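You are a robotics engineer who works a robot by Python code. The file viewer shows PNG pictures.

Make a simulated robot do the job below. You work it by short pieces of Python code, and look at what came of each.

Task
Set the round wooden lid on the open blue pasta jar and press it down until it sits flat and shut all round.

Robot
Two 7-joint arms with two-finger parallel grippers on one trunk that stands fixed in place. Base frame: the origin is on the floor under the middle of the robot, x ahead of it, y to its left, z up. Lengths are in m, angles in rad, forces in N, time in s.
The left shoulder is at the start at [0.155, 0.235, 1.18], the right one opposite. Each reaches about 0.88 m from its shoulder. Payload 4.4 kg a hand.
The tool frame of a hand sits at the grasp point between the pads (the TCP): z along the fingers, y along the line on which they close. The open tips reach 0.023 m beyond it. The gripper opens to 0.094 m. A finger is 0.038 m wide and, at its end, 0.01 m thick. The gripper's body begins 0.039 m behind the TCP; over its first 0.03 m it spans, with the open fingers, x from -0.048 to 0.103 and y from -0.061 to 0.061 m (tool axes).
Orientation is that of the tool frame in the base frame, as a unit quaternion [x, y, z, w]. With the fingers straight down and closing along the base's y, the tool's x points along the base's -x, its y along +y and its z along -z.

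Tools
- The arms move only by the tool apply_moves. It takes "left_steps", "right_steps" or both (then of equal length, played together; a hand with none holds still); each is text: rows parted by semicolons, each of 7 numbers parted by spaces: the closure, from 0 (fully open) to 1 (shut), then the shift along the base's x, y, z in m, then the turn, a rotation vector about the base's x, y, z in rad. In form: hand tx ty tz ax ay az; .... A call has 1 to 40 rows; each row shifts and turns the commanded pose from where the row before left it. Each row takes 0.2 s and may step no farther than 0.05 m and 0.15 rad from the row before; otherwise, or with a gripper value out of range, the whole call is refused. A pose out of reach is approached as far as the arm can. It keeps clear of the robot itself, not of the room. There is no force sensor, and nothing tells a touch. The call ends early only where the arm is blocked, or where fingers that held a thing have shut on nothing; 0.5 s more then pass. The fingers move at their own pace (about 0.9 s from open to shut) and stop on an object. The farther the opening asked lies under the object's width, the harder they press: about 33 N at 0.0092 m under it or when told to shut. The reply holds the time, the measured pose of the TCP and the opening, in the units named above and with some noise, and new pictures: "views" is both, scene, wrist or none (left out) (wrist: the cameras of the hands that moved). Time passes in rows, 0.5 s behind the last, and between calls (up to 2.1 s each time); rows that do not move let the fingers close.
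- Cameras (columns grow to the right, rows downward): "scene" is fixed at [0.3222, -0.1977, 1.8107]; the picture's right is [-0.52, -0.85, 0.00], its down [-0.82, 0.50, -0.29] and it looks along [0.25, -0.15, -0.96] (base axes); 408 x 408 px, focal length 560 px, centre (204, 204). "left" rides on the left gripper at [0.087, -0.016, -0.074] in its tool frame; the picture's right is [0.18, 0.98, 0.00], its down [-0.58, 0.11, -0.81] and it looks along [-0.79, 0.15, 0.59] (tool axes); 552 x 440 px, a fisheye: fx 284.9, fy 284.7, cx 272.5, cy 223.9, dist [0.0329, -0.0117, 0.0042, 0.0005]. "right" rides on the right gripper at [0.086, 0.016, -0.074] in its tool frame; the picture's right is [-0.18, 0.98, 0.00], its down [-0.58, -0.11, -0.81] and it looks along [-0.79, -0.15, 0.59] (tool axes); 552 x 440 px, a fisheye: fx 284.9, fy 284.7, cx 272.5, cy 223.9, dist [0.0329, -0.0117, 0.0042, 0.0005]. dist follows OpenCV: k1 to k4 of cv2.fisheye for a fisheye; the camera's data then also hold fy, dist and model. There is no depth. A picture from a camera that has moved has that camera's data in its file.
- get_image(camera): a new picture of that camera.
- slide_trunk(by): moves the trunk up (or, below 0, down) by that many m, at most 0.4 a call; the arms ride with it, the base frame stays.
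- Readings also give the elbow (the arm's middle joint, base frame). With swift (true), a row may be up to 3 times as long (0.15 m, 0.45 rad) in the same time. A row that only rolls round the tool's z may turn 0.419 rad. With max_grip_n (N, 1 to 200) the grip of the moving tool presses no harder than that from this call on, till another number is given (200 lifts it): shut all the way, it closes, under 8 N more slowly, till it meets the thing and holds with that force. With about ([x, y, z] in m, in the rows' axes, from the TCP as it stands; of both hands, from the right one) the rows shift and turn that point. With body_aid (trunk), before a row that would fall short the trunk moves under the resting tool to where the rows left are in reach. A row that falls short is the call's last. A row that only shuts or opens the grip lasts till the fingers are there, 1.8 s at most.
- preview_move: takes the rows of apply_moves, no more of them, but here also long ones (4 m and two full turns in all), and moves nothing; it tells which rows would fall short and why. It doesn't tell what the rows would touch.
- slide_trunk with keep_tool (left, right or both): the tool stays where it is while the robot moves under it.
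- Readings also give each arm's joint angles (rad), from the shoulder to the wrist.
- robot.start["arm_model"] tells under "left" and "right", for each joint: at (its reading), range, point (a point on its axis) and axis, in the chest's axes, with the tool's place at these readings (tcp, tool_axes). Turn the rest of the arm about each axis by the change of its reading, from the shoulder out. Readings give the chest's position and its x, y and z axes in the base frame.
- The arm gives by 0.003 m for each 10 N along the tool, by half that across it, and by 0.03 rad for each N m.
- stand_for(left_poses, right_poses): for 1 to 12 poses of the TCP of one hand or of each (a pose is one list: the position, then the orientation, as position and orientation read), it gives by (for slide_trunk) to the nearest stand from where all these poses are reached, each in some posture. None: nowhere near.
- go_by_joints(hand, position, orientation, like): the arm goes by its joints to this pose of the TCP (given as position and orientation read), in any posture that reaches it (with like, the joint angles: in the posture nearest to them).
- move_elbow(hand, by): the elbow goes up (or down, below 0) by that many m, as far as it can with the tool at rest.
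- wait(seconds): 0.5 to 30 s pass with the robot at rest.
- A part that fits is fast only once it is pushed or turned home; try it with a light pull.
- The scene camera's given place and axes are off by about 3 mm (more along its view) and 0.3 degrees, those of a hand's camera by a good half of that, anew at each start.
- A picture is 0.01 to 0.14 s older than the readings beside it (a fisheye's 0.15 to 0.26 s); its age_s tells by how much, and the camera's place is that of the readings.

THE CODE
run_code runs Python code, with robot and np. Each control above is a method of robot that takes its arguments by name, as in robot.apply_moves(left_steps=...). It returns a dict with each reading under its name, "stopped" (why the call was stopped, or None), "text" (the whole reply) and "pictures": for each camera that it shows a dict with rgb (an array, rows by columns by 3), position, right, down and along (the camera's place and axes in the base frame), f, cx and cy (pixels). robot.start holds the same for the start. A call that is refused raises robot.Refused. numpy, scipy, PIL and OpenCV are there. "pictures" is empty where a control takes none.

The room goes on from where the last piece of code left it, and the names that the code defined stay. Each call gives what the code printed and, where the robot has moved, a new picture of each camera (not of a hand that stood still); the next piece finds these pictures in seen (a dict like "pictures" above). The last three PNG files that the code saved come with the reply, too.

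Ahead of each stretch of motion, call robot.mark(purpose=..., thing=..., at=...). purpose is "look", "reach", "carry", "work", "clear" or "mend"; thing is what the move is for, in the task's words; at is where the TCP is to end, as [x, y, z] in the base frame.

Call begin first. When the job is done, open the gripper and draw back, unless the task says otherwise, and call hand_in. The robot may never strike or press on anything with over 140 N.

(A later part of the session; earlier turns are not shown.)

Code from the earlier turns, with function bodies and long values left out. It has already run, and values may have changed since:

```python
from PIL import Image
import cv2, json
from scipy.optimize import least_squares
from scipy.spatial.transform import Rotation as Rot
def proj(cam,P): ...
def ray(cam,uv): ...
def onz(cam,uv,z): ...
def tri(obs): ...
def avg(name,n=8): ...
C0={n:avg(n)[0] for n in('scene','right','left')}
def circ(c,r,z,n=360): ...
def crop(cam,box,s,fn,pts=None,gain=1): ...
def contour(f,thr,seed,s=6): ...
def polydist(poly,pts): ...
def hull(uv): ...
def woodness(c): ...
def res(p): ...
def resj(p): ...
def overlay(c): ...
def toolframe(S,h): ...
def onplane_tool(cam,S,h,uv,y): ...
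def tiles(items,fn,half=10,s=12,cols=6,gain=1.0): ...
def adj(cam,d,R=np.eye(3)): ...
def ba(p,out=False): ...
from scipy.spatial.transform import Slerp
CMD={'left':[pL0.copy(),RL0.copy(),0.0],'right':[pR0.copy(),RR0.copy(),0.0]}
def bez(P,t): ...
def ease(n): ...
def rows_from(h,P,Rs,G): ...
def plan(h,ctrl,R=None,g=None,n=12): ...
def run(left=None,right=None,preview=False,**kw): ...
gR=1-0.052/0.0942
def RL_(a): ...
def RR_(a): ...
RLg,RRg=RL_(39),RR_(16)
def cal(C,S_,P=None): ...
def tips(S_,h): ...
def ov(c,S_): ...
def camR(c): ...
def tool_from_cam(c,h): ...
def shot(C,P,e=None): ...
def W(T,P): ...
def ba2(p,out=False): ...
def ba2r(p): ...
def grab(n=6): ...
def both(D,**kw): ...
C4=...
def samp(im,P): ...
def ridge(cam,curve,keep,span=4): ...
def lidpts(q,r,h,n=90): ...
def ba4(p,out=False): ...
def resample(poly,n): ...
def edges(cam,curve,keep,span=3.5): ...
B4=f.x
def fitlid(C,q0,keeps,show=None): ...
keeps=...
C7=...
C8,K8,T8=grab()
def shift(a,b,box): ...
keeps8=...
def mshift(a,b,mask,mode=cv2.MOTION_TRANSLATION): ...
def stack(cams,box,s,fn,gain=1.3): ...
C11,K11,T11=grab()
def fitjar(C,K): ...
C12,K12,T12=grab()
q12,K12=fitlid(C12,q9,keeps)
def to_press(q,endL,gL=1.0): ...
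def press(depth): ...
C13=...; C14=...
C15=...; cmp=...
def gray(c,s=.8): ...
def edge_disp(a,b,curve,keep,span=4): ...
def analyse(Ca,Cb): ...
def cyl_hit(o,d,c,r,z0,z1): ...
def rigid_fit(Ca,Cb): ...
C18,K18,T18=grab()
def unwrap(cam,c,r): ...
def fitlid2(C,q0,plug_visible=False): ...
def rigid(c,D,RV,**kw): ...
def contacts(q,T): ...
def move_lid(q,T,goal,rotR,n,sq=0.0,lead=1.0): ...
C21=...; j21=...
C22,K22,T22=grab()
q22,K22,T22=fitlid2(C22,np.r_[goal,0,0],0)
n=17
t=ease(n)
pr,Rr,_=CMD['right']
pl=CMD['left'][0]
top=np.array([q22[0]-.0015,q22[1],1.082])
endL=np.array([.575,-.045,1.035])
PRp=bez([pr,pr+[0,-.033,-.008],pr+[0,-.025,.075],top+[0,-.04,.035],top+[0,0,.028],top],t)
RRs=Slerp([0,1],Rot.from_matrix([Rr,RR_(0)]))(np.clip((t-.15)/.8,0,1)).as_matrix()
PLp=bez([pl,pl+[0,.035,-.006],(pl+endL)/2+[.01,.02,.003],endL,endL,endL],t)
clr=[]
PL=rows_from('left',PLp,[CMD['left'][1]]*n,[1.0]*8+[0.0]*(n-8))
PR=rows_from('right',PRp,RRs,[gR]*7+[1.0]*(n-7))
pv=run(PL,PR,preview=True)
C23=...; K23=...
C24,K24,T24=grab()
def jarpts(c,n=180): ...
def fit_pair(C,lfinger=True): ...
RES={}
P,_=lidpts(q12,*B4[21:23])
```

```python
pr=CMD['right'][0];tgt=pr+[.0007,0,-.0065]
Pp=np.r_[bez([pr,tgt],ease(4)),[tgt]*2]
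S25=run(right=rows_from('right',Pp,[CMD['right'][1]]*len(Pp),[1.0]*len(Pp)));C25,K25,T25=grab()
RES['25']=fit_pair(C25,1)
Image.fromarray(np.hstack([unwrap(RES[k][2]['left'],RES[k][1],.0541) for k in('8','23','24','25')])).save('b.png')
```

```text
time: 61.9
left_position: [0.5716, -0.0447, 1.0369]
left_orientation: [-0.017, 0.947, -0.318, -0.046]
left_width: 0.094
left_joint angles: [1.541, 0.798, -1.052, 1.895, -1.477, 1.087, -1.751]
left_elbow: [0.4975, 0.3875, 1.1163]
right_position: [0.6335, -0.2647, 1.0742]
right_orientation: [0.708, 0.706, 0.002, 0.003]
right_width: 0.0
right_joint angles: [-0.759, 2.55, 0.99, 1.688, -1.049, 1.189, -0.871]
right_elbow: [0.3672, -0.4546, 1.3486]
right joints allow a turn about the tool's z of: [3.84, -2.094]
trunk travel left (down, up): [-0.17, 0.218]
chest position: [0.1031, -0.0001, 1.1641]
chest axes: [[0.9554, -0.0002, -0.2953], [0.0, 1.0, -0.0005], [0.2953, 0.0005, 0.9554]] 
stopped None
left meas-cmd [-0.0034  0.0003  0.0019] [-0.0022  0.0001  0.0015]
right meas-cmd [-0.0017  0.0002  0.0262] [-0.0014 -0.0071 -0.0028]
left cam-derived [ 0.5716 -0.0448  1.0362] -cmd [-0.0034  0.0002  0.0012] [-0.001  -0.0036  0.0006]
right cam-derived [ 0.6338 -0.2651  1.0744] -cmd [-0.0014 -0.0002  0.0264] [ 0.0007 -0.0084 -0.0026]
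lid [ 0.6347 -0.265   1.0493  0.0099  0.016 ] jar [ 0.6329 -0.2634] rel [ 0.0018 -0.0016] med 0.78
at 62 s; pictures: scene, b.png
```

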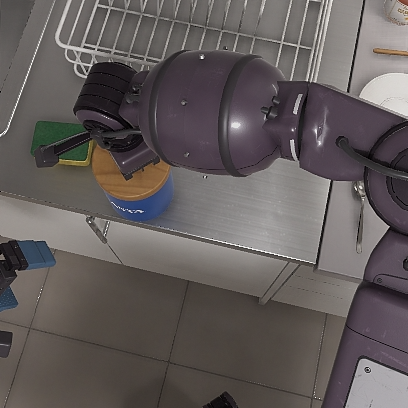

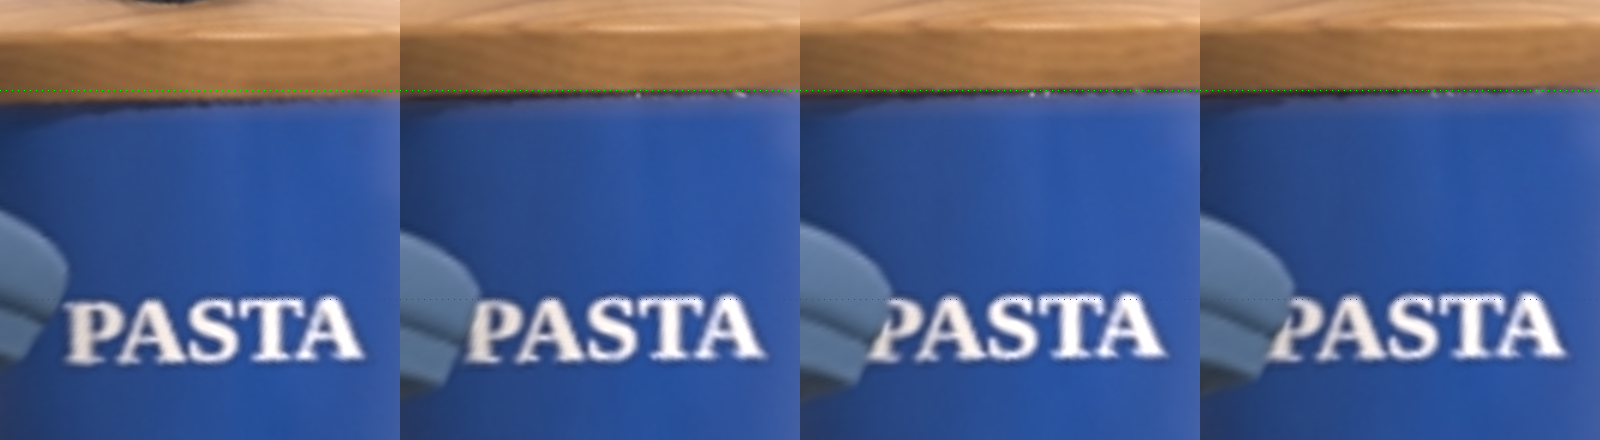

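```python
n=18;t=ease(n);pr,Rr,_=CMD['right'];pl,Rl,_=CMD['left']
eR=np.array([.6322,-.3356,1.0575]);eL=np.array([.6334,-.1897,1.0520])
PRp=bez([pr,pr+[0,0,.075],pr+[0,-.03,.069],eR+[0,-.025,.06],eR+[0,-.03,-.003],eR+[0,-.012,0],eR],t)
RRs=Slerp([0,1],Rot.from_matrix([Rr,RRg]))(np.clip((t-.1)/.7,0,1)).as_matrix()
RLs=Slerp([0,1],Rot.from_matrix([Rl,RLg]))(np.clip((t-.1)/.7,0,1)).as_matrix()
PLp=bez([pl,pl,pl+[0,-.02,.01],eL+[0,.07,0],eL+[0,.028,0],eL+[0,.012,0],eL],t)
PR=rows_from('right',PRp,RRs,[1.0]*4+[gR]*(n-4));PL=rows_from('left',PLp,RLs,[1.0]*n)
pv=run(PL,PR,preview=True)
if 'every row' in pv['text']:
    robot.mark(purpose='reach',thing='edge of the wooden lid, for the light pull check',at=[float(v) for v in eR])
    S26=run(PL,PR);C26,K26,T26=grab(12);q26,_,_=fitlid2(C26,q22,0)
    if S26['stopped'] is None:
        robot.mark(purpose='work',thing='light pull on the wooden lid',at=[float(v) for v in eR+[0,0,.003]])
        S27=both(bez([(0,0,0),(0,0,.003)],ease(5)));C27,K27,T27=grab(12);q27,_,_=fitlid2(C27,q22,0)
        cmp(C26,C27);rigid_fit(C26,C27)
        stack([C['left'] for C in(C15,C26,C27)],(205,0,375,190),3,'a.png')
```

```text
every row is in reach
time: 65.8
left_position: [0.6352, -0.1864, 1.0524]
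left_orientation: [0.001, 0.943, -0.334, 0.0]
left_width: 0.0
left_joint angles: [1.712, 0.445, -1.089, 1.47, -1.56, 1.061, -1.822]
left_elbow: [0.5262, 0.2464, 1.1278]
right_position: [0.6311, -0.3392, 1.0574]
right_orientation: [0.705, 0.697, 0.097, -0.093]
right_width: 0.052
right_joint angles: [-0.85, 2.346, 1.004, 1.644, -0.873, 1.108, -1.166]
right_elbow: [0.3289, -0.5131, 1.3155]
left joints allow a turn about the tool's z of: [1.047, -4.887]
right joints allow a turn about the tool's z of: [4.363, -1.92]
trunk travel left (down, up): [-0.17, 0.218]
chest position: [0.109, -0.0004, 1.1631]
chest axes: [[0.953, 0.0, -0.303], [0.0, 1.0, 0.0], [0.303, 0.0, 0.953]] 
stopped None
left meas-cmd [0.0018 0.0033 0.0004] [-0.0001 -0.0007 -0.0019]
right meas-cmd [-0.0011 -0.0036 -0.0001] [-0.0099 -0.004  -0.012 ]
left cam-derived [ 0.6357 -0.1868  1.0526] -cmd [0.0023 0.0029 0.0006] [ 0.0007 -0.0004 -0.0023]
right cam-derived [ 0.6328 -0.3383  1.0587] -cmd [ 0.0006 -0.0027  0.0012] [-0.0087 -0.0036 -0.0126]
lid [ 0.6355 -0.2638  1.0506 -0.0049 -0.0018] med res 0.19 plug bottom [ 0.6356 -0.264   1.0246]
   R corners [-0.0287 -0.0509 -0.0095  0.0233 -0.0515 -0.0094] L [ 0.      0.0579 -0.0081]
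time: 67.0
left_position: [0.6339, -0.1879, 1.0539]
left_orientation: [0.0, 0.943, -0.332, 0.001]
left_width: 0.0
left_joint angles: [1.717, 0.443, -1.089, 1.468, -1.557, 1.066, -1.819]
left_elbow: [0.5285, 0.2429, 1.1334]
right_position: [0.6338, -0.3389, 1.0599]
right_orientation: [0.705, 0.697, 0.096, -0.093]
right_width: 0.052
right_joint angles: [-0.846, 2.347, 1.004, 1.641, -0.871, 1.114, -1.164]
right_elbow: [0.3276, -0.5171, 1.3186]
left joints allow a turn about the tool's z of: [1.047, -4.887]
right joints allow a turn about the tool's z of: [4.363, -1.92]
trunk travel left (down, up): [-0.17, 0.218]
chest position: [0.109, -0.0004, 1.1631]
chest axes: [[0.953, 0.0, -0.303], [0.0, 1.0, 0.0], [0.303, 0.0, 0.953]] 
stopped None
left meas-cmd [ 0.0005  0.0018 -0.0011] [ 0.0036 -0.0019  0.0007]
right meas-cmd [ 0.0016 -0.0033 -0.0006] [-0.0113 -0.0026 -0.0118]
left cam-derived [ 0.6342 -0.1867  1.0546] -cmd [ 0.0008  0.003  -0.0004] [ 0.0058  0.002  -0.001 ]
right cam-derived [ 0.6336 -0.3391  1.0609] -cmd [ 0.0014 -0.0035  0.0004] [-0.0094 -0.0037 -0.0127]
lid [ 0.6351 -0.2643  1.0527 -0.0081  0.0024] med res 0.22 plug bottom [ 0.6351 -0.2645  1.0267]
   R corners [-0.0273 -0.05   -0.0095  0.0247 -0.0507 -0.0092] L [-0.0008  0.0573 -0.008 ]
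scene: label [ 0.0047 -0.0011] lid [ 0.1357 -0.5687]
left: label [1.4242 1.2997] lid [-0.0735  1.3034] sponge [ 0.1476 -1.1864]
lid [ 0.6347 -0.2646  1.0504 -0.0118 -0.0012] rel jar [ 0.0002 -0.001   0.0181] rms 0.8303557856222046
lid [-0.2  -0.3   2.55 -1.15  0.65 -8.87] +- [0.05 0.04 0.14 0.93 0.85 7.05]
jar [ 0.01  0.31  1.06 -1.03  2.42  0.12] +- [0.13 0.13 0.24 0.84 0.76 0.79]
Lcam [-0.64 -0.98  3.19  6.37  2.46 -0.88] +- [0.08 0.08 0.13 0.16 0.18 0.39]
median res 0.9828359835414678
at 67 s; pictures: scene, right, left, a.png
```

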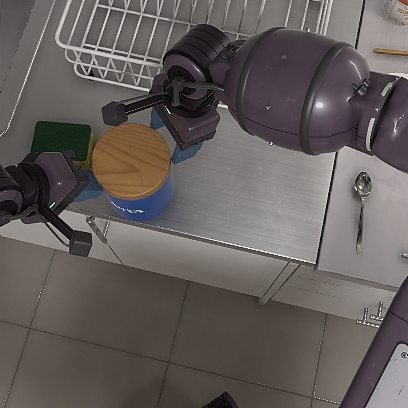

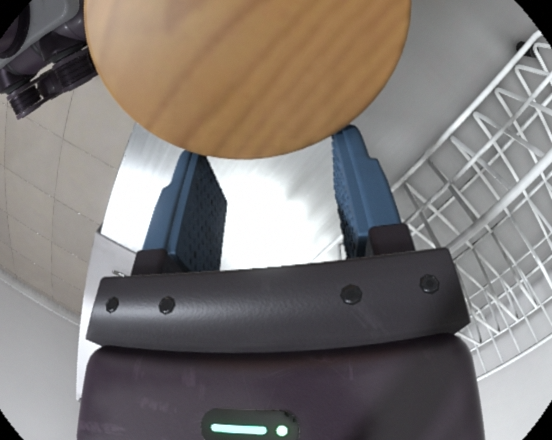

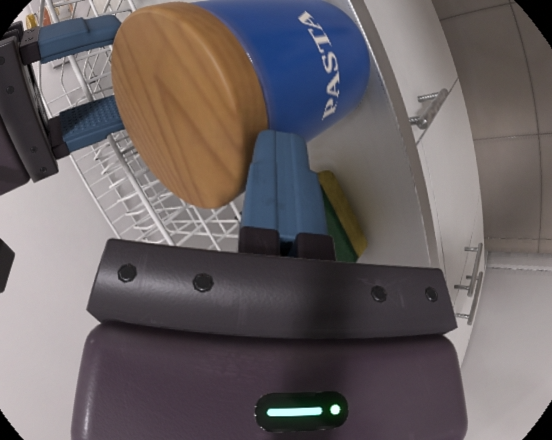

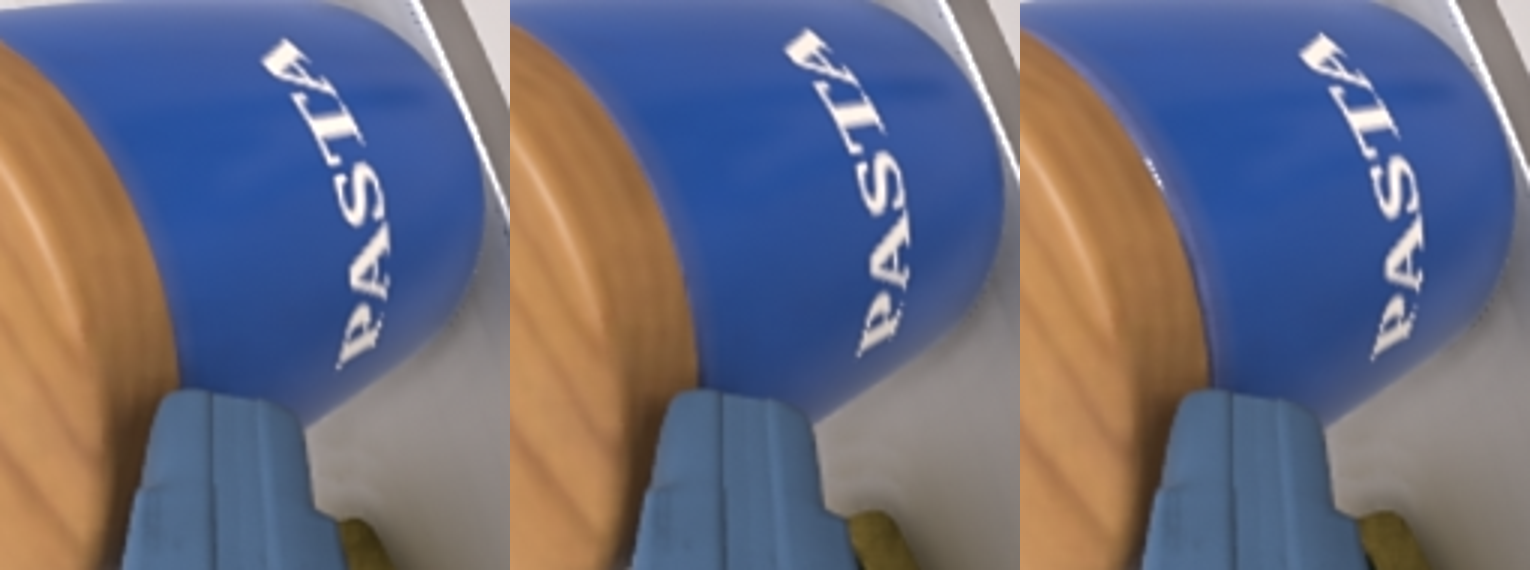

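```python
robot.mark(purpose='mend',thing='round wooden lid, freed by the pull: lift clear and set on again',at=[float(v) for v in eR+[0,0,-.002]])
S28=both(np.r_[bez([(0,0,0),(0,0,.028)],ease(6)),bez([(0,0,.028),(0,0,.014)],ease(4))]);C28,K28,T28=grab()
q28,K28,T28=fitlid2(C28,q27+[0,0,.014,0,0],1);j28=fitjar(C28,K28);print('rel',q28[:2]-j28)
```

```text
time: 69.4
left_position: [0.6345, -0.187, 1.0683]
left_orientation: [0.0, 0.943, -0.332, 0.001]
left_width: 0.0
left_joint angles: [1.737, 0.447, -1.077, 1.468, -1.545, 1.084, -1.813]
left_elbow: [0.5302, 0.2424, 1.1365]
right_position: [0.6317, -0.3389, 1.075]
right_orientation: [0.705, 0.697, 0.096, -0.093]
right_width: 0.052
right_joint angles: [-0.812, 2.342, 0.998, 1.637, -0.86, 1.143, -1.159]
right_elbow: [0.3245, -0.5153, 1.3204]
left joints allow a turn about the tool's z of: [1.047, -6.283]
right joints allow a turn about the tool's z of: [4.363, -1.92]
trunk travel left (down, up): [-0.17, 0.218]
chest position: [0.1091, -0.0003, 1.1631]
chest axes: [[0.9529, -0.0001, -0.3032], [0.0001, 1.0, -0.0002], [0.3032, 0.0001, 0.9529]] 
stopped None
left meas-cmd [ 0.0011  0.0027 -0.0007] [ 0.0036 -0.0019  0.0007]
right meas-cmd [-0.0005 -0.0033  0.0005] [-0.0113 -0.0026 -0.0118]
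left cam-derived [ 0.6351 -0.1869  1.0677] -cmd [ 0.0017  0.0028 -0.0013] [ 0.0053  0.002  -0.0013]
right cam-derived [ 0.633  -0.3391  1.0752] -cmd [ 0.0008 -0.0035  0.0007] [-0.0089 -0.0044 -0.0144]
lid [ 0.6345 -0.2648  1.066  -0.0082 -0.0342] med res 0.26 plug bottom [ 0.6354 -0.265   1.04  ]
   R corners [-0.027  -0.0499 -0.0082  0.025  -0.0507 -0.0097] L [-0.0004  0.0573 -0.0077]
jar [ 0.6337 -0.2628] [ 0.1 -0.  -0.   0.2 -0.   0.2  0.1 -0.1 -0.   0.1  0.  -0.2 -0.1 -0.5  0.  -0.5  0.1 -0.   0.1  0.1  0.2]
rel [ 0.0008 -0.002 ]
at 69 s; pictures: scene, right, left
```

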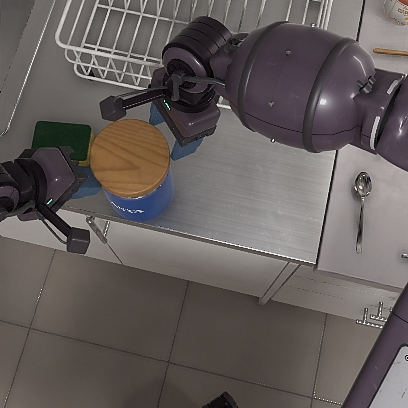

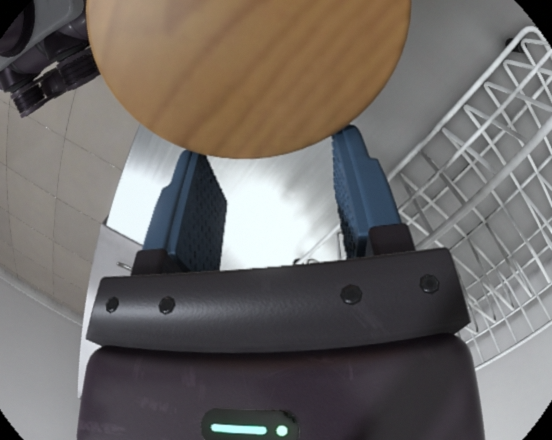

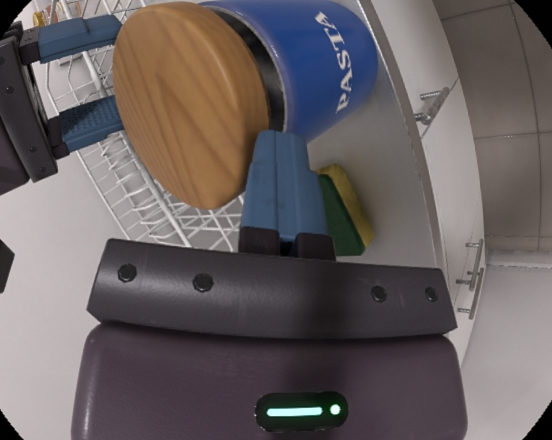

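```python
for nm,C in(('21',C21),('22',C22),('26',C26),('27',C27),('28',C28)):print(nm,'label vs start',shift(C0['scene'],C['scene'],(116,204,150,218)))
P,_=lidpts(q28,*B4[21:23],n=60)
for k,kk in(('left',lambda P:~((P[:,0]>240)&(P[:,1]>122))&(P[:,1]>3)),('right',keeps['right'])):
    cu,n_,d=edge_disp(C27[k],C28[k],resample(hull(proj(K28[k],P)),30),kk,4);print(k,' '.join(f'({u:.0f},{v:.0f}):{x:+.2f}' for (u,v),x in zip(cu,d)))
def fit_joint(C,q0):
    l=contour(woodness(C['left']),0.36,(180,90));l=l[~((l[:,0]>240)&(l[:,1]>120))&(l[:,1]>2)&~((l[:,0]>225)&(l[:,1]<130))][::50]
    r=resample(hull(contour(woodness(C['right']),0.33,(300,40))),60);r=edges(C['right'],r,lambda P:(P[:,1]>6)&~((P[:,0]<135)&(P[:,1]>45)),3)
    s=resample(hull(contour(woodness(C['scene']),0.42,(128,160))),30);s=edges(C['scene'],s,lambda P:~((P[:,0]>105)&(P[:,0]<130)&(P[:,1]<135)),1.5)
    E={'left':l,'right':r,'scene':s};K,_=shot(C,B4)
    rim=ridge(C['left'],proj(K['left'],circ(j21,B4[26],B4[25],90)),lambda P:(P[:,0]>225)&(P[:,1]<126)&(P[:,1]>3)&(P[:,0]>205+P[:,1]*.55),3.5)
    cu,n2,d2=edge_disp(C0['scene'],C['scene'],resample(hull(proj(K['scene'],jarpts(j21))),80),lambda P:(P[:,1]>203)|((P[:,1]>190)&(P[:,0]>165)),2)
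    sh=least_squares(lambda p:n2@p-d2,[0,0],loss='soft_l1',f_scale=.1).x;u0=proj(K['scene'],[*B4[23:25],.93])[0];js=onz(K['scene'],u0+sh,.93)[0,:2]
    def rs(p):
        K_,_=shot(C,B4,p[7:]);P,_=lidpts(p[:5],*B4[21:23])
        return np.r_[np.concatenate([polydist(hull(proj(K_[k],P)),E[k]) for k in E])/.6,polydist(proj(K_['left'],circ(p[5:7],B4[26],B4[25],120)),rim)/.5,(p[5:7]-js)/.0003,p[7:]/np.tile([.001]*3+[.0015]*3,2)]
    f=least_squares(rs,np.r_[q0,js,np.zeros(12)],x_scale=.003,loss='cauchy');q=f.x[:5];j=f.x[5:7];Rq=Rot.from_rotvec([q[3],q[4],0]).as_matrix()
    print('lid',q,'jar',j,'scene jar',js,'plug rel',(q[:3]+Rq@[0,0,-.026])[:2]-j,'n out',(np.abs(f.fun)>2.5).sum());return (q,j)+shot(C,B4,f.x[7:])+(l,)
for nm,C,z in(('4',C4,.031),('11',C11,.031),('18',C18,.033),('21',C21,.02),('28',C28,.018)):
    print(nm,end=' ');out=fit_joint(C,q12+[0,0,z,0,0])
q28,j28,K28,T28,l_=out;P,_=lidpts(q28,*B4[21:23],n=60)
crop(K28['left'],(90,0,400,230),5,'a.png',[((255,0,0),proj(K28['left'],P)),((0,255,255),l_),((0,255,0),proj(K28['left'],circ(j28,B4[26],B4[25],90)))])
```

```text
21 label vs start [ 0.4864 -0.2274]
22 label vs start [ 0.4904 -0.2131]
26 label vs start [ 0.1579 -0.2819]
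27 label vs start [ 0.1445 -0.2953]
28 label vs start [ 0.1408 -0.3126]
left (234,198):-0.60 (218,208):+0.15 (199,208):-1.10 (181,201):+3.95 (166,189):+2.10 (153,175):-2.05 (142,160):-2.50 (132,143):-3.95 (124,126):+0.40 (118,108):+0.05 (114,89):-0.40 (113,70):-0.75 (114,51):-1.25 (119,33):-1.80 (130,17):-0.75 (146,7):+0.20 (164,4):+0.10 (202,6):+0.75 (218,16):-3.90 (232,29):+3.95 (244,44):-1.60 (253,61):-0.10 (260,78):+3.50 (265,97):-3.95 (268,116):+3.95
right (411,7):-0.10 (406,40):+0.00 (394,71):-0.05 (376,98):+0.00 (352,121):-0.10 (325,139):-0.05 (294,152):-0.05 (261,158):-0.30 (228,158):-0.70 (196,152):-0.85 (165,140):-1.15 (138,121):-1.35 (115,97):-1.90 (86,4):-2.40
4 lid [ 0.6356 -0.263   1.08   -0.0068 -0.0013] jar [ 0.6349 -0.2635] scene jar [ 0.6349 -0.2635] plug rel [0.0007 0.0004] n out 7
11 lid [ 0.636  -0.2642  1.0787 -0.0034 -0.0008] jar [ 0.6348 -0.2637] scene jar [ 0.6348 -0.2637] plug rel [ 0.0013 -0.0006] n out 11
18 lid [ 0.6355 -0.2642  1.0812  0.0184 -0.0068] jar [ 0.6346 -0.2638] scene jar [ 0.6347 -0.2638] plug rel [0.0011 0.0001] n out 11
21 lid [ 0.6349 -0.2642  1.0673 -0.0046 -0.0175] jar [ 0.6345 -0.2641] scene jar [ 0.6347 -0.2641] plug rel [ 0.0008 -0.0002] n out 10
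28 lid [ 0.6345 -0.265   1.0661 -0.0076 -0.033 ] jar [ 0.6336 -0.2639] scene jar [ 0.6348 -0.2639] plug rel [ 0.0017 -0.0013] n out 3
at 69 s; pictures: a.png
```

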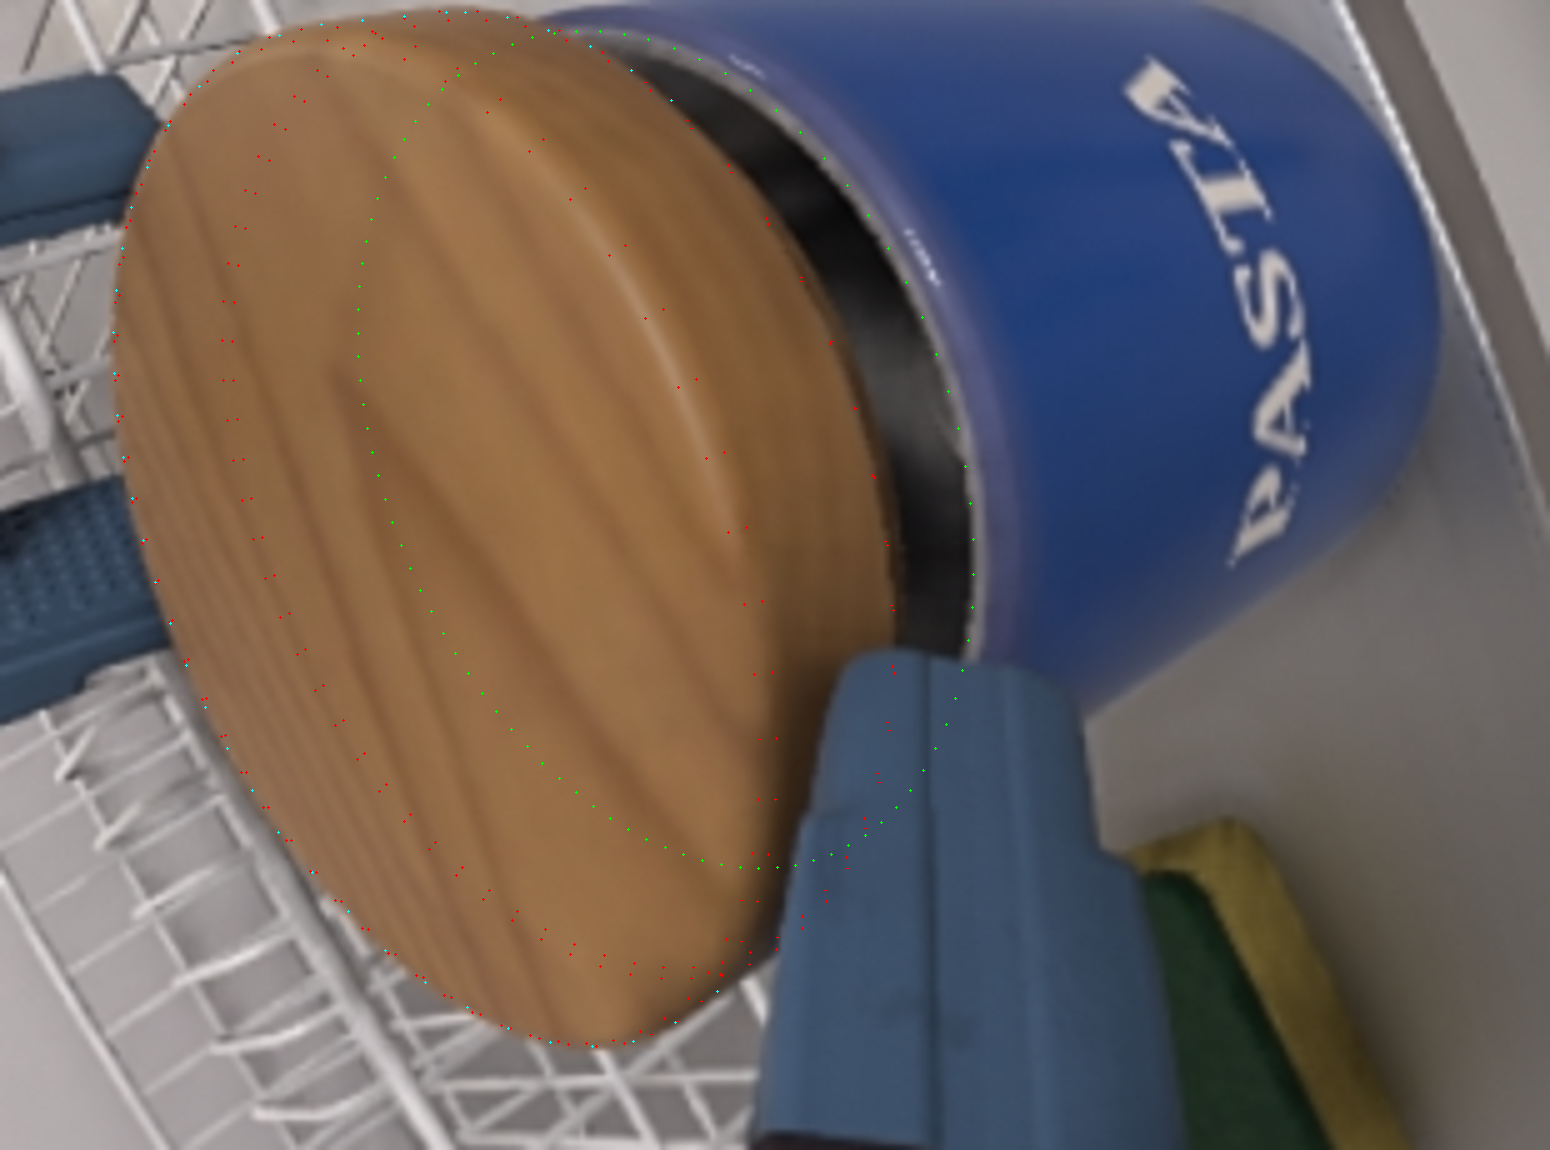

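```python
qq=np.array([.6345,-.2648,1.066,-.008,-.032])
PL,PR=move_lid(qq,T28,np.array([.6347,-.2640,1.0487-.003]),0.0,9,sq=.0003,lead=.3)
S29=run(PL,PR);C29,K29,T29=grab()
q29,K29,T29=fitlid2(C29,q12,0);print(shift(C0['scene'],C29['scene'],(116,204,150,218)))
stack([C['left'] for C in(C12,C26,C29)],(205,0,375,190),3,'a.png')
```

```text
contacts [array([-0.027 , -0.0501, -0.0081]), array([ 0.0249, -0.0509, -0.0095])] [-0.0006  0.0571 -0.0075] [np.float64(0.056949993315518324), np.float64(0.05664487513767211)]
left contact moves [-0.      0.0006 -0.0198]
right contact moves [-0.0001  0.0012 -0.0207]
time: 71.3
left_position: [0.6349, -0.1886, 1.047]
left_orientation: [0.0, 0.942, -0.334, 0.001]
left_width: 0.0
left_joint angles: [1.705, 0.436, -1.094, 1.459, -1.566, 1.054, -1.829]
left_elbow: [0.5311, 0.2426, 1.1294]
right_position: [0.6322, -0.3358, 1.055]
right_orientation: [0.703, 0.698, 0.089, -0.108]
right_width: 0.052
right_joint angles: [-0.883, 2.361, 1.028, 1.623, -0.853, 1.131, -1.175]
right_elbow: [0.3326, -0.5078, 1.3119]
left joints allow a turn about the tool's z of: [1.047, -4.887]
right joints allow a turn about the tool's z of: [4.363, -1.92]
trunk travel left (down, up): [-0.17, 0.218]
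chest position: [0.1076, 0.0006, 1.1626]
chest axes: [[0.9538, 0.0, -0.3006], [0.0, 1.0, 0.0], [0.3006, 0.0, 0.9538]] 
stopped None
left meas-cmd [ 0.0015  0.0005 -0.0022] [-0.0008 -0.0019  0.0007]
right meas-cmd [-0.0005 -0.0014  0.0012] [ 0.0001 -0.0044 -0.0033]
left cam-derived [ 0.6363 -0.1886  1.0475] -cmd [ 0.003   0.0006 -0.0017] [ 0.0005 -0.002  -0.0006]
right cam-derived [ 0.6331 -0.3343  1.0561] -cmd [0.0004 0.0002 0.0023] [ 0.0003 -0.0063 -0.0046]
lid [ 0.6333 -0.2619  1.0562  0.1241  0.0066] med res 0.26 plug bottom [ 0.6331 -0.2587  1.0304]
   R corners [-0.0264 -0.0502 -0.0107  0.0256 -0.0506 -0.0117] L [ 0.0017  0.0513 -0.024 ]
[-0.9208  1.1523]
at 71 s; pictures: scene, right, left, a.png
```

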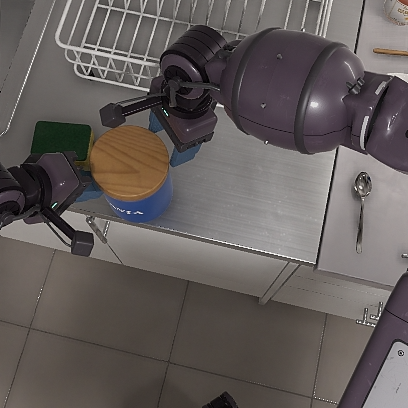

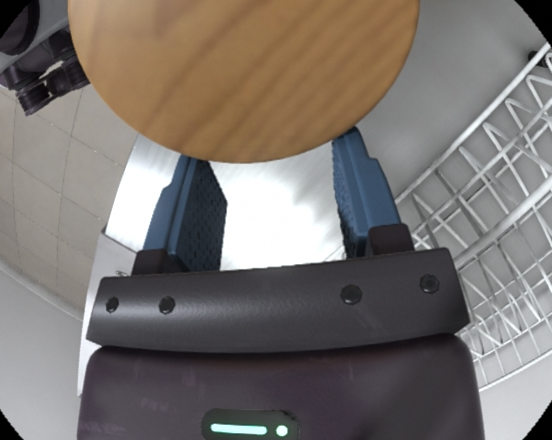

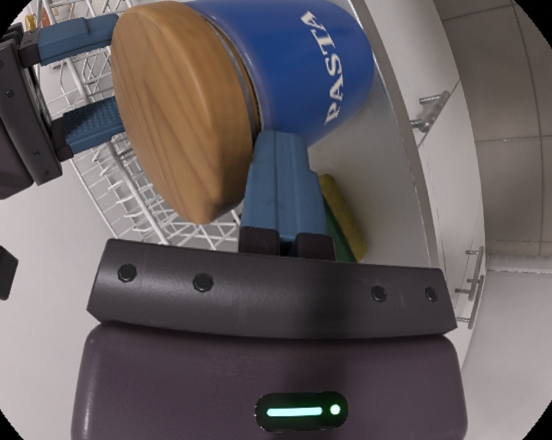

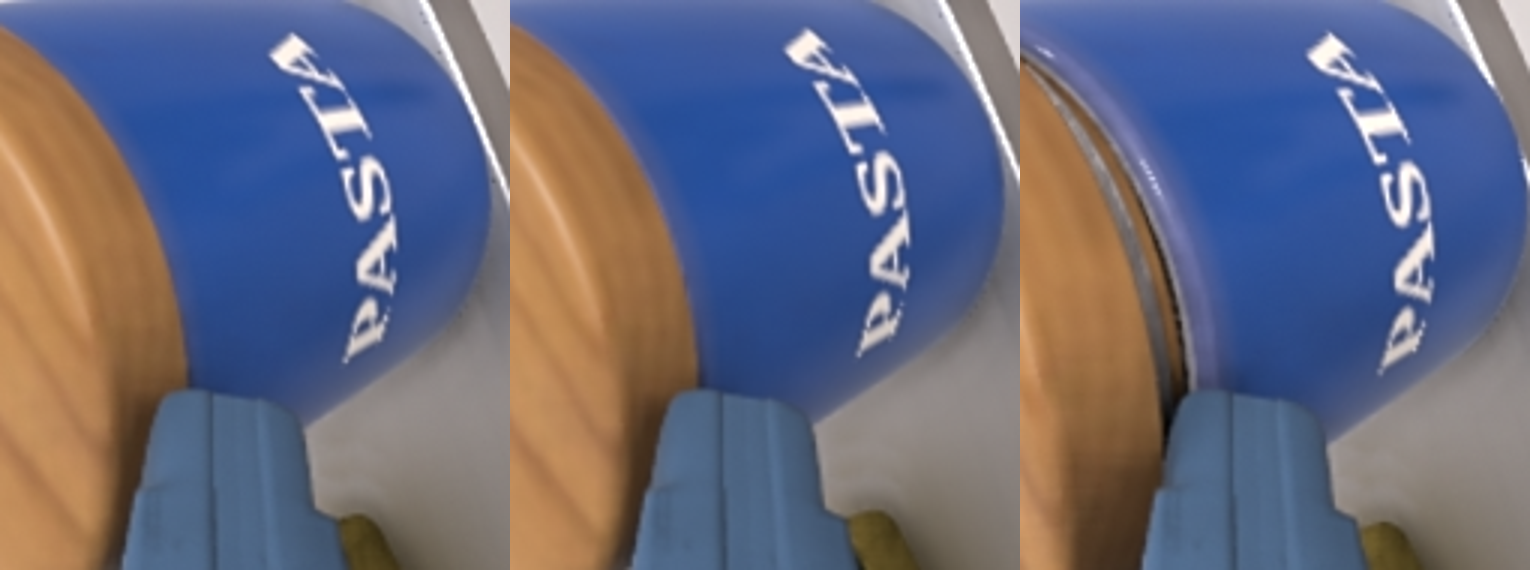

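```python
def scene_jar(C):
    K,_=shot(C,B4)
    cu,n2,d2=edge_disp(C0['scene'],C['scene'],resample(hull(proj(K['scene'],jarpts(j21))),80),lambda P:(P[:,1]>203)|((P[:,1]>190)&(P[:,0]>165)),3)
    sh=least_squares(lambda p:n2@p-d2,[0,0],loss='soft_l1',f_scale=.1).x;u0=proj(K['scene'],[*B4[23:25],.93])[0];print(d2.round(1));return onz(K['scene'],u0+sh,.93)[0,:2]
j29=scene_jar(C29);print('jar by scene',j29)
rimp=np.array([(1030,55),(1062,80),(1095,120),(1128,180),(1155,240),(1178,310),(1190,380)]);rimp=(rimp-[1020,0])/3+[205,0]
f=least_squares(lambda p:polydist(proj(K29['left'],circ(p,B4[26],B4[25],120)),rimp),j29,x_scale=.003);print('jar by rim',f.x,f.fun.round(1))
crop(K29['left'],(150,0,330,230),6,'a.png',[((0,255,0),proj(K29['left'],circ(j29,B4[26],B4[25],90)))],gain=1.4)
stack([C27['scene'],C29['scene']],(75,100,205,235),6,'c.png')
```

```text
[-1.8 -1.5 -1.1 -0.6 -0.3 -0.3  0.1  0.3  0.2  0.3  0.7  0.8  0.8  0.8  0.1  0.7  1.2  1.2  1.2  0.8  0.8  0.8  0.8  1.   1.4  1.5]
jar by scene [ 0.6339 -0.2615]
jar by rim [ 0.6329 -0.2634] [ 0.3  0.7  0.2 -1.2 -1.   0.   1.2]
at 71 s; pictures: a.png, c.png
```

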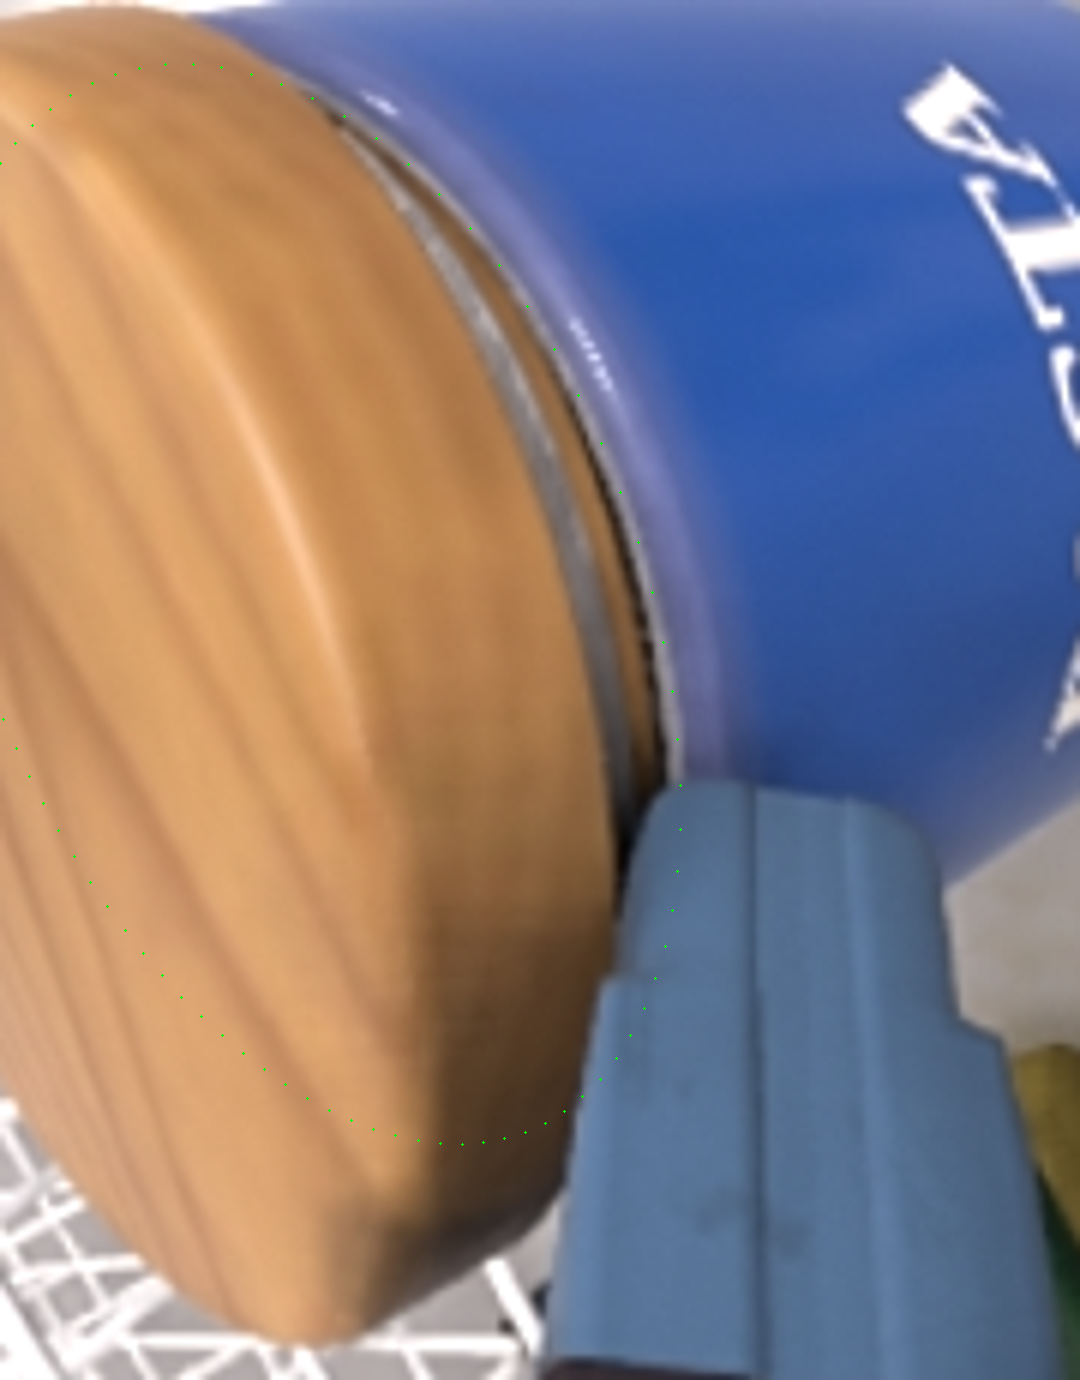

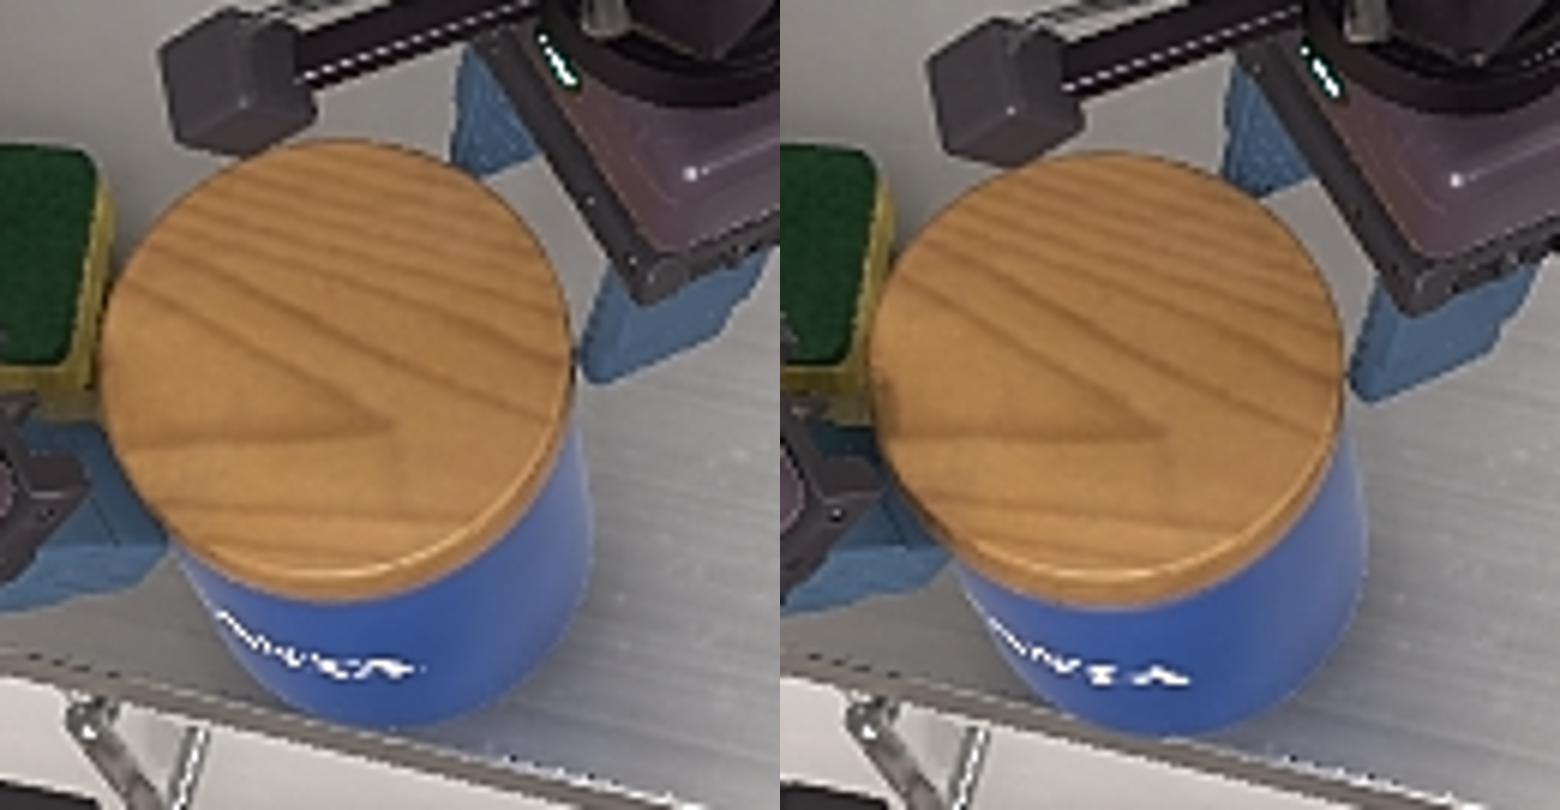

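```python
pl,pr=CMD['left'][0],CMD['right'][0]
robot.mark(purpose='mend',thing='round wooden lid, caught on the rim: nudge it over the mouth and let it down',at=[float(v) for v in pl+[.0008,-.004,.0015]])
S30=run(plan('left',[pl+[.0008,-.004,.0015]],n=5),plan('right',[pr+[.0008,-.0045,.002]],n=5));C30,K30,T30=grab()
q30,K30,T30=fitlid2(C30,q29+[0,-.003,0,0,0],1);j30=scene_jar(C30);print('jar',j30)
crop(K30['left'],(150,0,330,230),5,'a.png',gain=1.4)
```

```text
time: 72.6
left_position: [0.6353, -0.1927, 1.0504]
left_orientation: [0.002, 0.942, -0.336, 0.001]
left_width: 0.0
left_joint angles: [1.709, 0.428, -1.094, 1.45, -1.564, 1.054, -1.829]
left_elbow: [0.5265, 0.2379, 1.1306]
right_position: [0.6325, -0.3389, 1.055]
right_orientation: [0.702, 0.699, 0.088, -0.109]
right_width: 0.0517
right_joint angles: [-0.887, 2.361, 1.028, 1.609, -0.845, 1.141, -1.194]
right_elbow: [0.3326, -0.5078, 1.3119]
left joints allow a turn about the tool's z of: [1.047, -4.887]
right joints allow a turn about the tool's z of: [4.363, -1.745]
trunk travel left (down, up): [-0.17, 0.218]
chest position: [0.1072, 0.0009, 1.1629]
chest axes: [[0.9541, 0.0, -0.2996], [0.0, 1.0, -0.0003], [0.2996, 0.0003, 0.9541]] 
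stopped None
left meas-cmd [ 0.0011  0.0004 -0.0003] [-0.0046 -0.0032 -0.0031]
right meas-cmd [-0.001   0.     -0.0008] [ 0.0001 -0.002  -0.0001]
left cam-derived [ 0.6362 -0.1924  1.0502] -cmd [ 0.002   0.0007 -0.0004] [ 0.0009 -0.0006 -0.0013]
right cam-derived [ 0.6332 -0.3378  1.0569] -cmd [-0.0003  0.0011  0.001 ] [ 0.0037 -0.0023 -0.0001]
lid [ 0.6343 -0.265   1.0574  0.1338  0.0266] med res 0.33 plug bottom [ 0.6336 -0.2616  1.0316]
   R corners [-0.0259 -0.0505 -0.011   0.0261 -0.0506 -0.0111] L [ 0.0013  0.0513 -0.0226]
[-1.5 -1.2 -0.8 -0.4 -0.1 -0.1  0.1 -0.   0.   0.4  0.8  0.7  0.7  0.6 -0.   0.5  1.   1.   0.8  0.4  0.8  0.4  0.5  0.6  0.7  0.9]
jar [ 0.634  -0.2623]
at 73 s; pictures: scene, right, left, a.png
```

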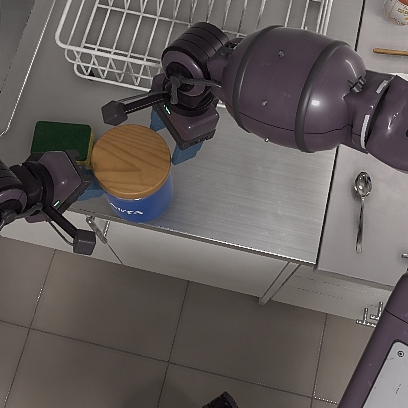

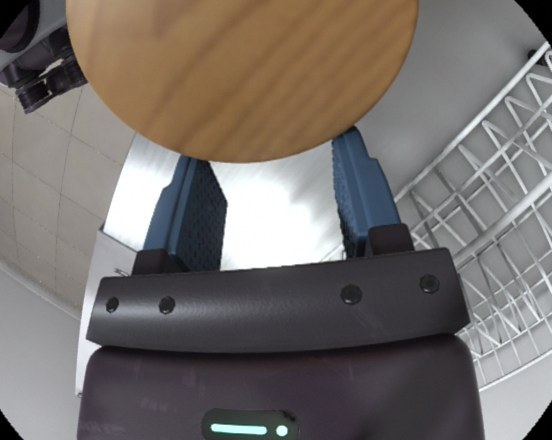

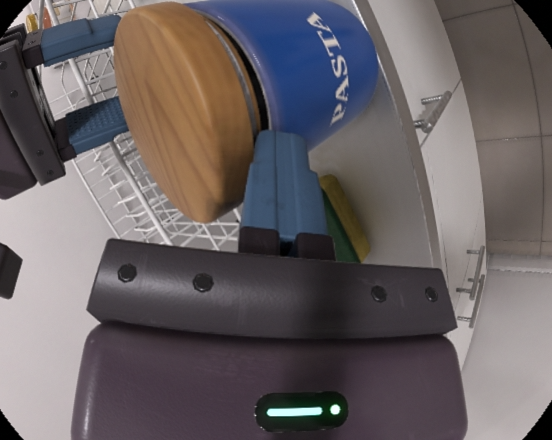

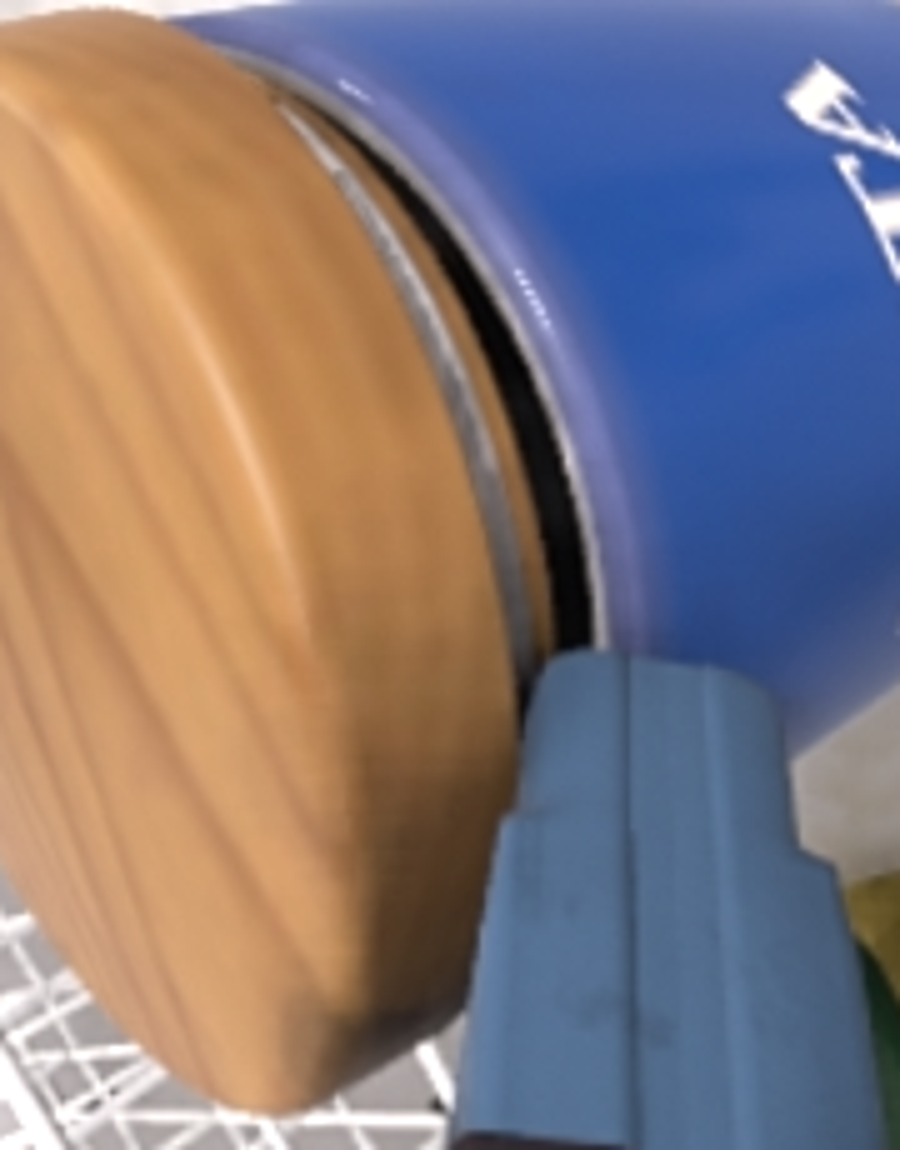

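```python
pl,pr=CMD['left'][0],CMD['right'][0]
S31=run(plan('left',[pl+[0,.005,-.002],pl+[0,.014,-.003]],n=7),plan('right',[pr+[0,-.006,0],pr+[0,-.008,0]],n=7));C31,K31,T31=grab()
q31,K31,T31=fitlid2(C31,[.634,-.2625,1.050,.02,0],0);j31=scene_jar(C31);print('jar',j31)
stack([C['left'] for C in(C12,C26,C31)],(190,0,375,190),3,'a.png')
```

```text
time: 74.2
left_position: [0.6343, -0.1806, 1.0481]
left_orientation: [0.001, 0.942, -0.336, 0.001]
left_width: 0.0
left_joint angles: [1.695, 0.456, -1.091, 1.484, -1.564, 1.054, -1.827]
left_elbow: [0.5287, 0.2459, 1.127]
right_position: [0.6336, -0.3454, 1.0551]
right_orientation: [0.702, 0.698, 0.088, -0.111]
right_width: 0.0517
right_joint angles: [-0.888, 2.354, 1.025, 1.6, -0.843, 1.148, -1.21]
right_elbow: [0.3273, -0.513, 1.3106]
left joints allow a turn about the tool's z of: [1.047, -4.887]
right joints allow a turn about the tool's z of: [4.363, -1.745]
trunk travel left (down, up): [-0.17, 0.218]
chest position: [0.1074, 0.0007, 1.1629]
chest axes: [[0.954, -0.0001, -0.2999], [0.0, 1.0, -0.0001], [0.2999, 0.0001, 0.954]] 
stopped None
left meas-cmd [ 0.0001 -0.0015  0.0004] [-0.0046 -0.0026 -0.0012]
right meas-cmd [ 0.0001  0.0015 -0.0007] [ 0.0031  0.001  -0.0011]
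left cam-derived [ 0.6359 -0.1808  1.0477] -cmd [ 0.0017 -0.0017  0.0001] [-0.0018 -0.0005 -0.0016]
right cam-derived [ 0.6334 -0.3452  1.0572] -cmd [-0.0001  0.0018  0.0014] [ 0.004  -0.0014 -0.0018]
lid [ 0.6334 -0.262   1.0513  0.0003 -0.0034] med res 0.21 plug bottom [ 0.6335 -0.262   1.0253]
   R corners [-0.0254 -0.0591 -0.0099  0.0266 -0.0592 -0.0117] L [ 0.001   0.0608 -0.0135]
[-1.2 -1.1 -0.8 -0.6 -0.2 -0.2 -0.1 -0.1  0.   0.4  0.7  0.6  0.6  0.6 -0.2  0.4  0.7  0.8  0.6  0.3  0.7  0.3  0.5  0.8  0.7  0.8]
jar [ 0.6343 -0.2624]
at 74 s; pictures: scene, right, left, a.png
```

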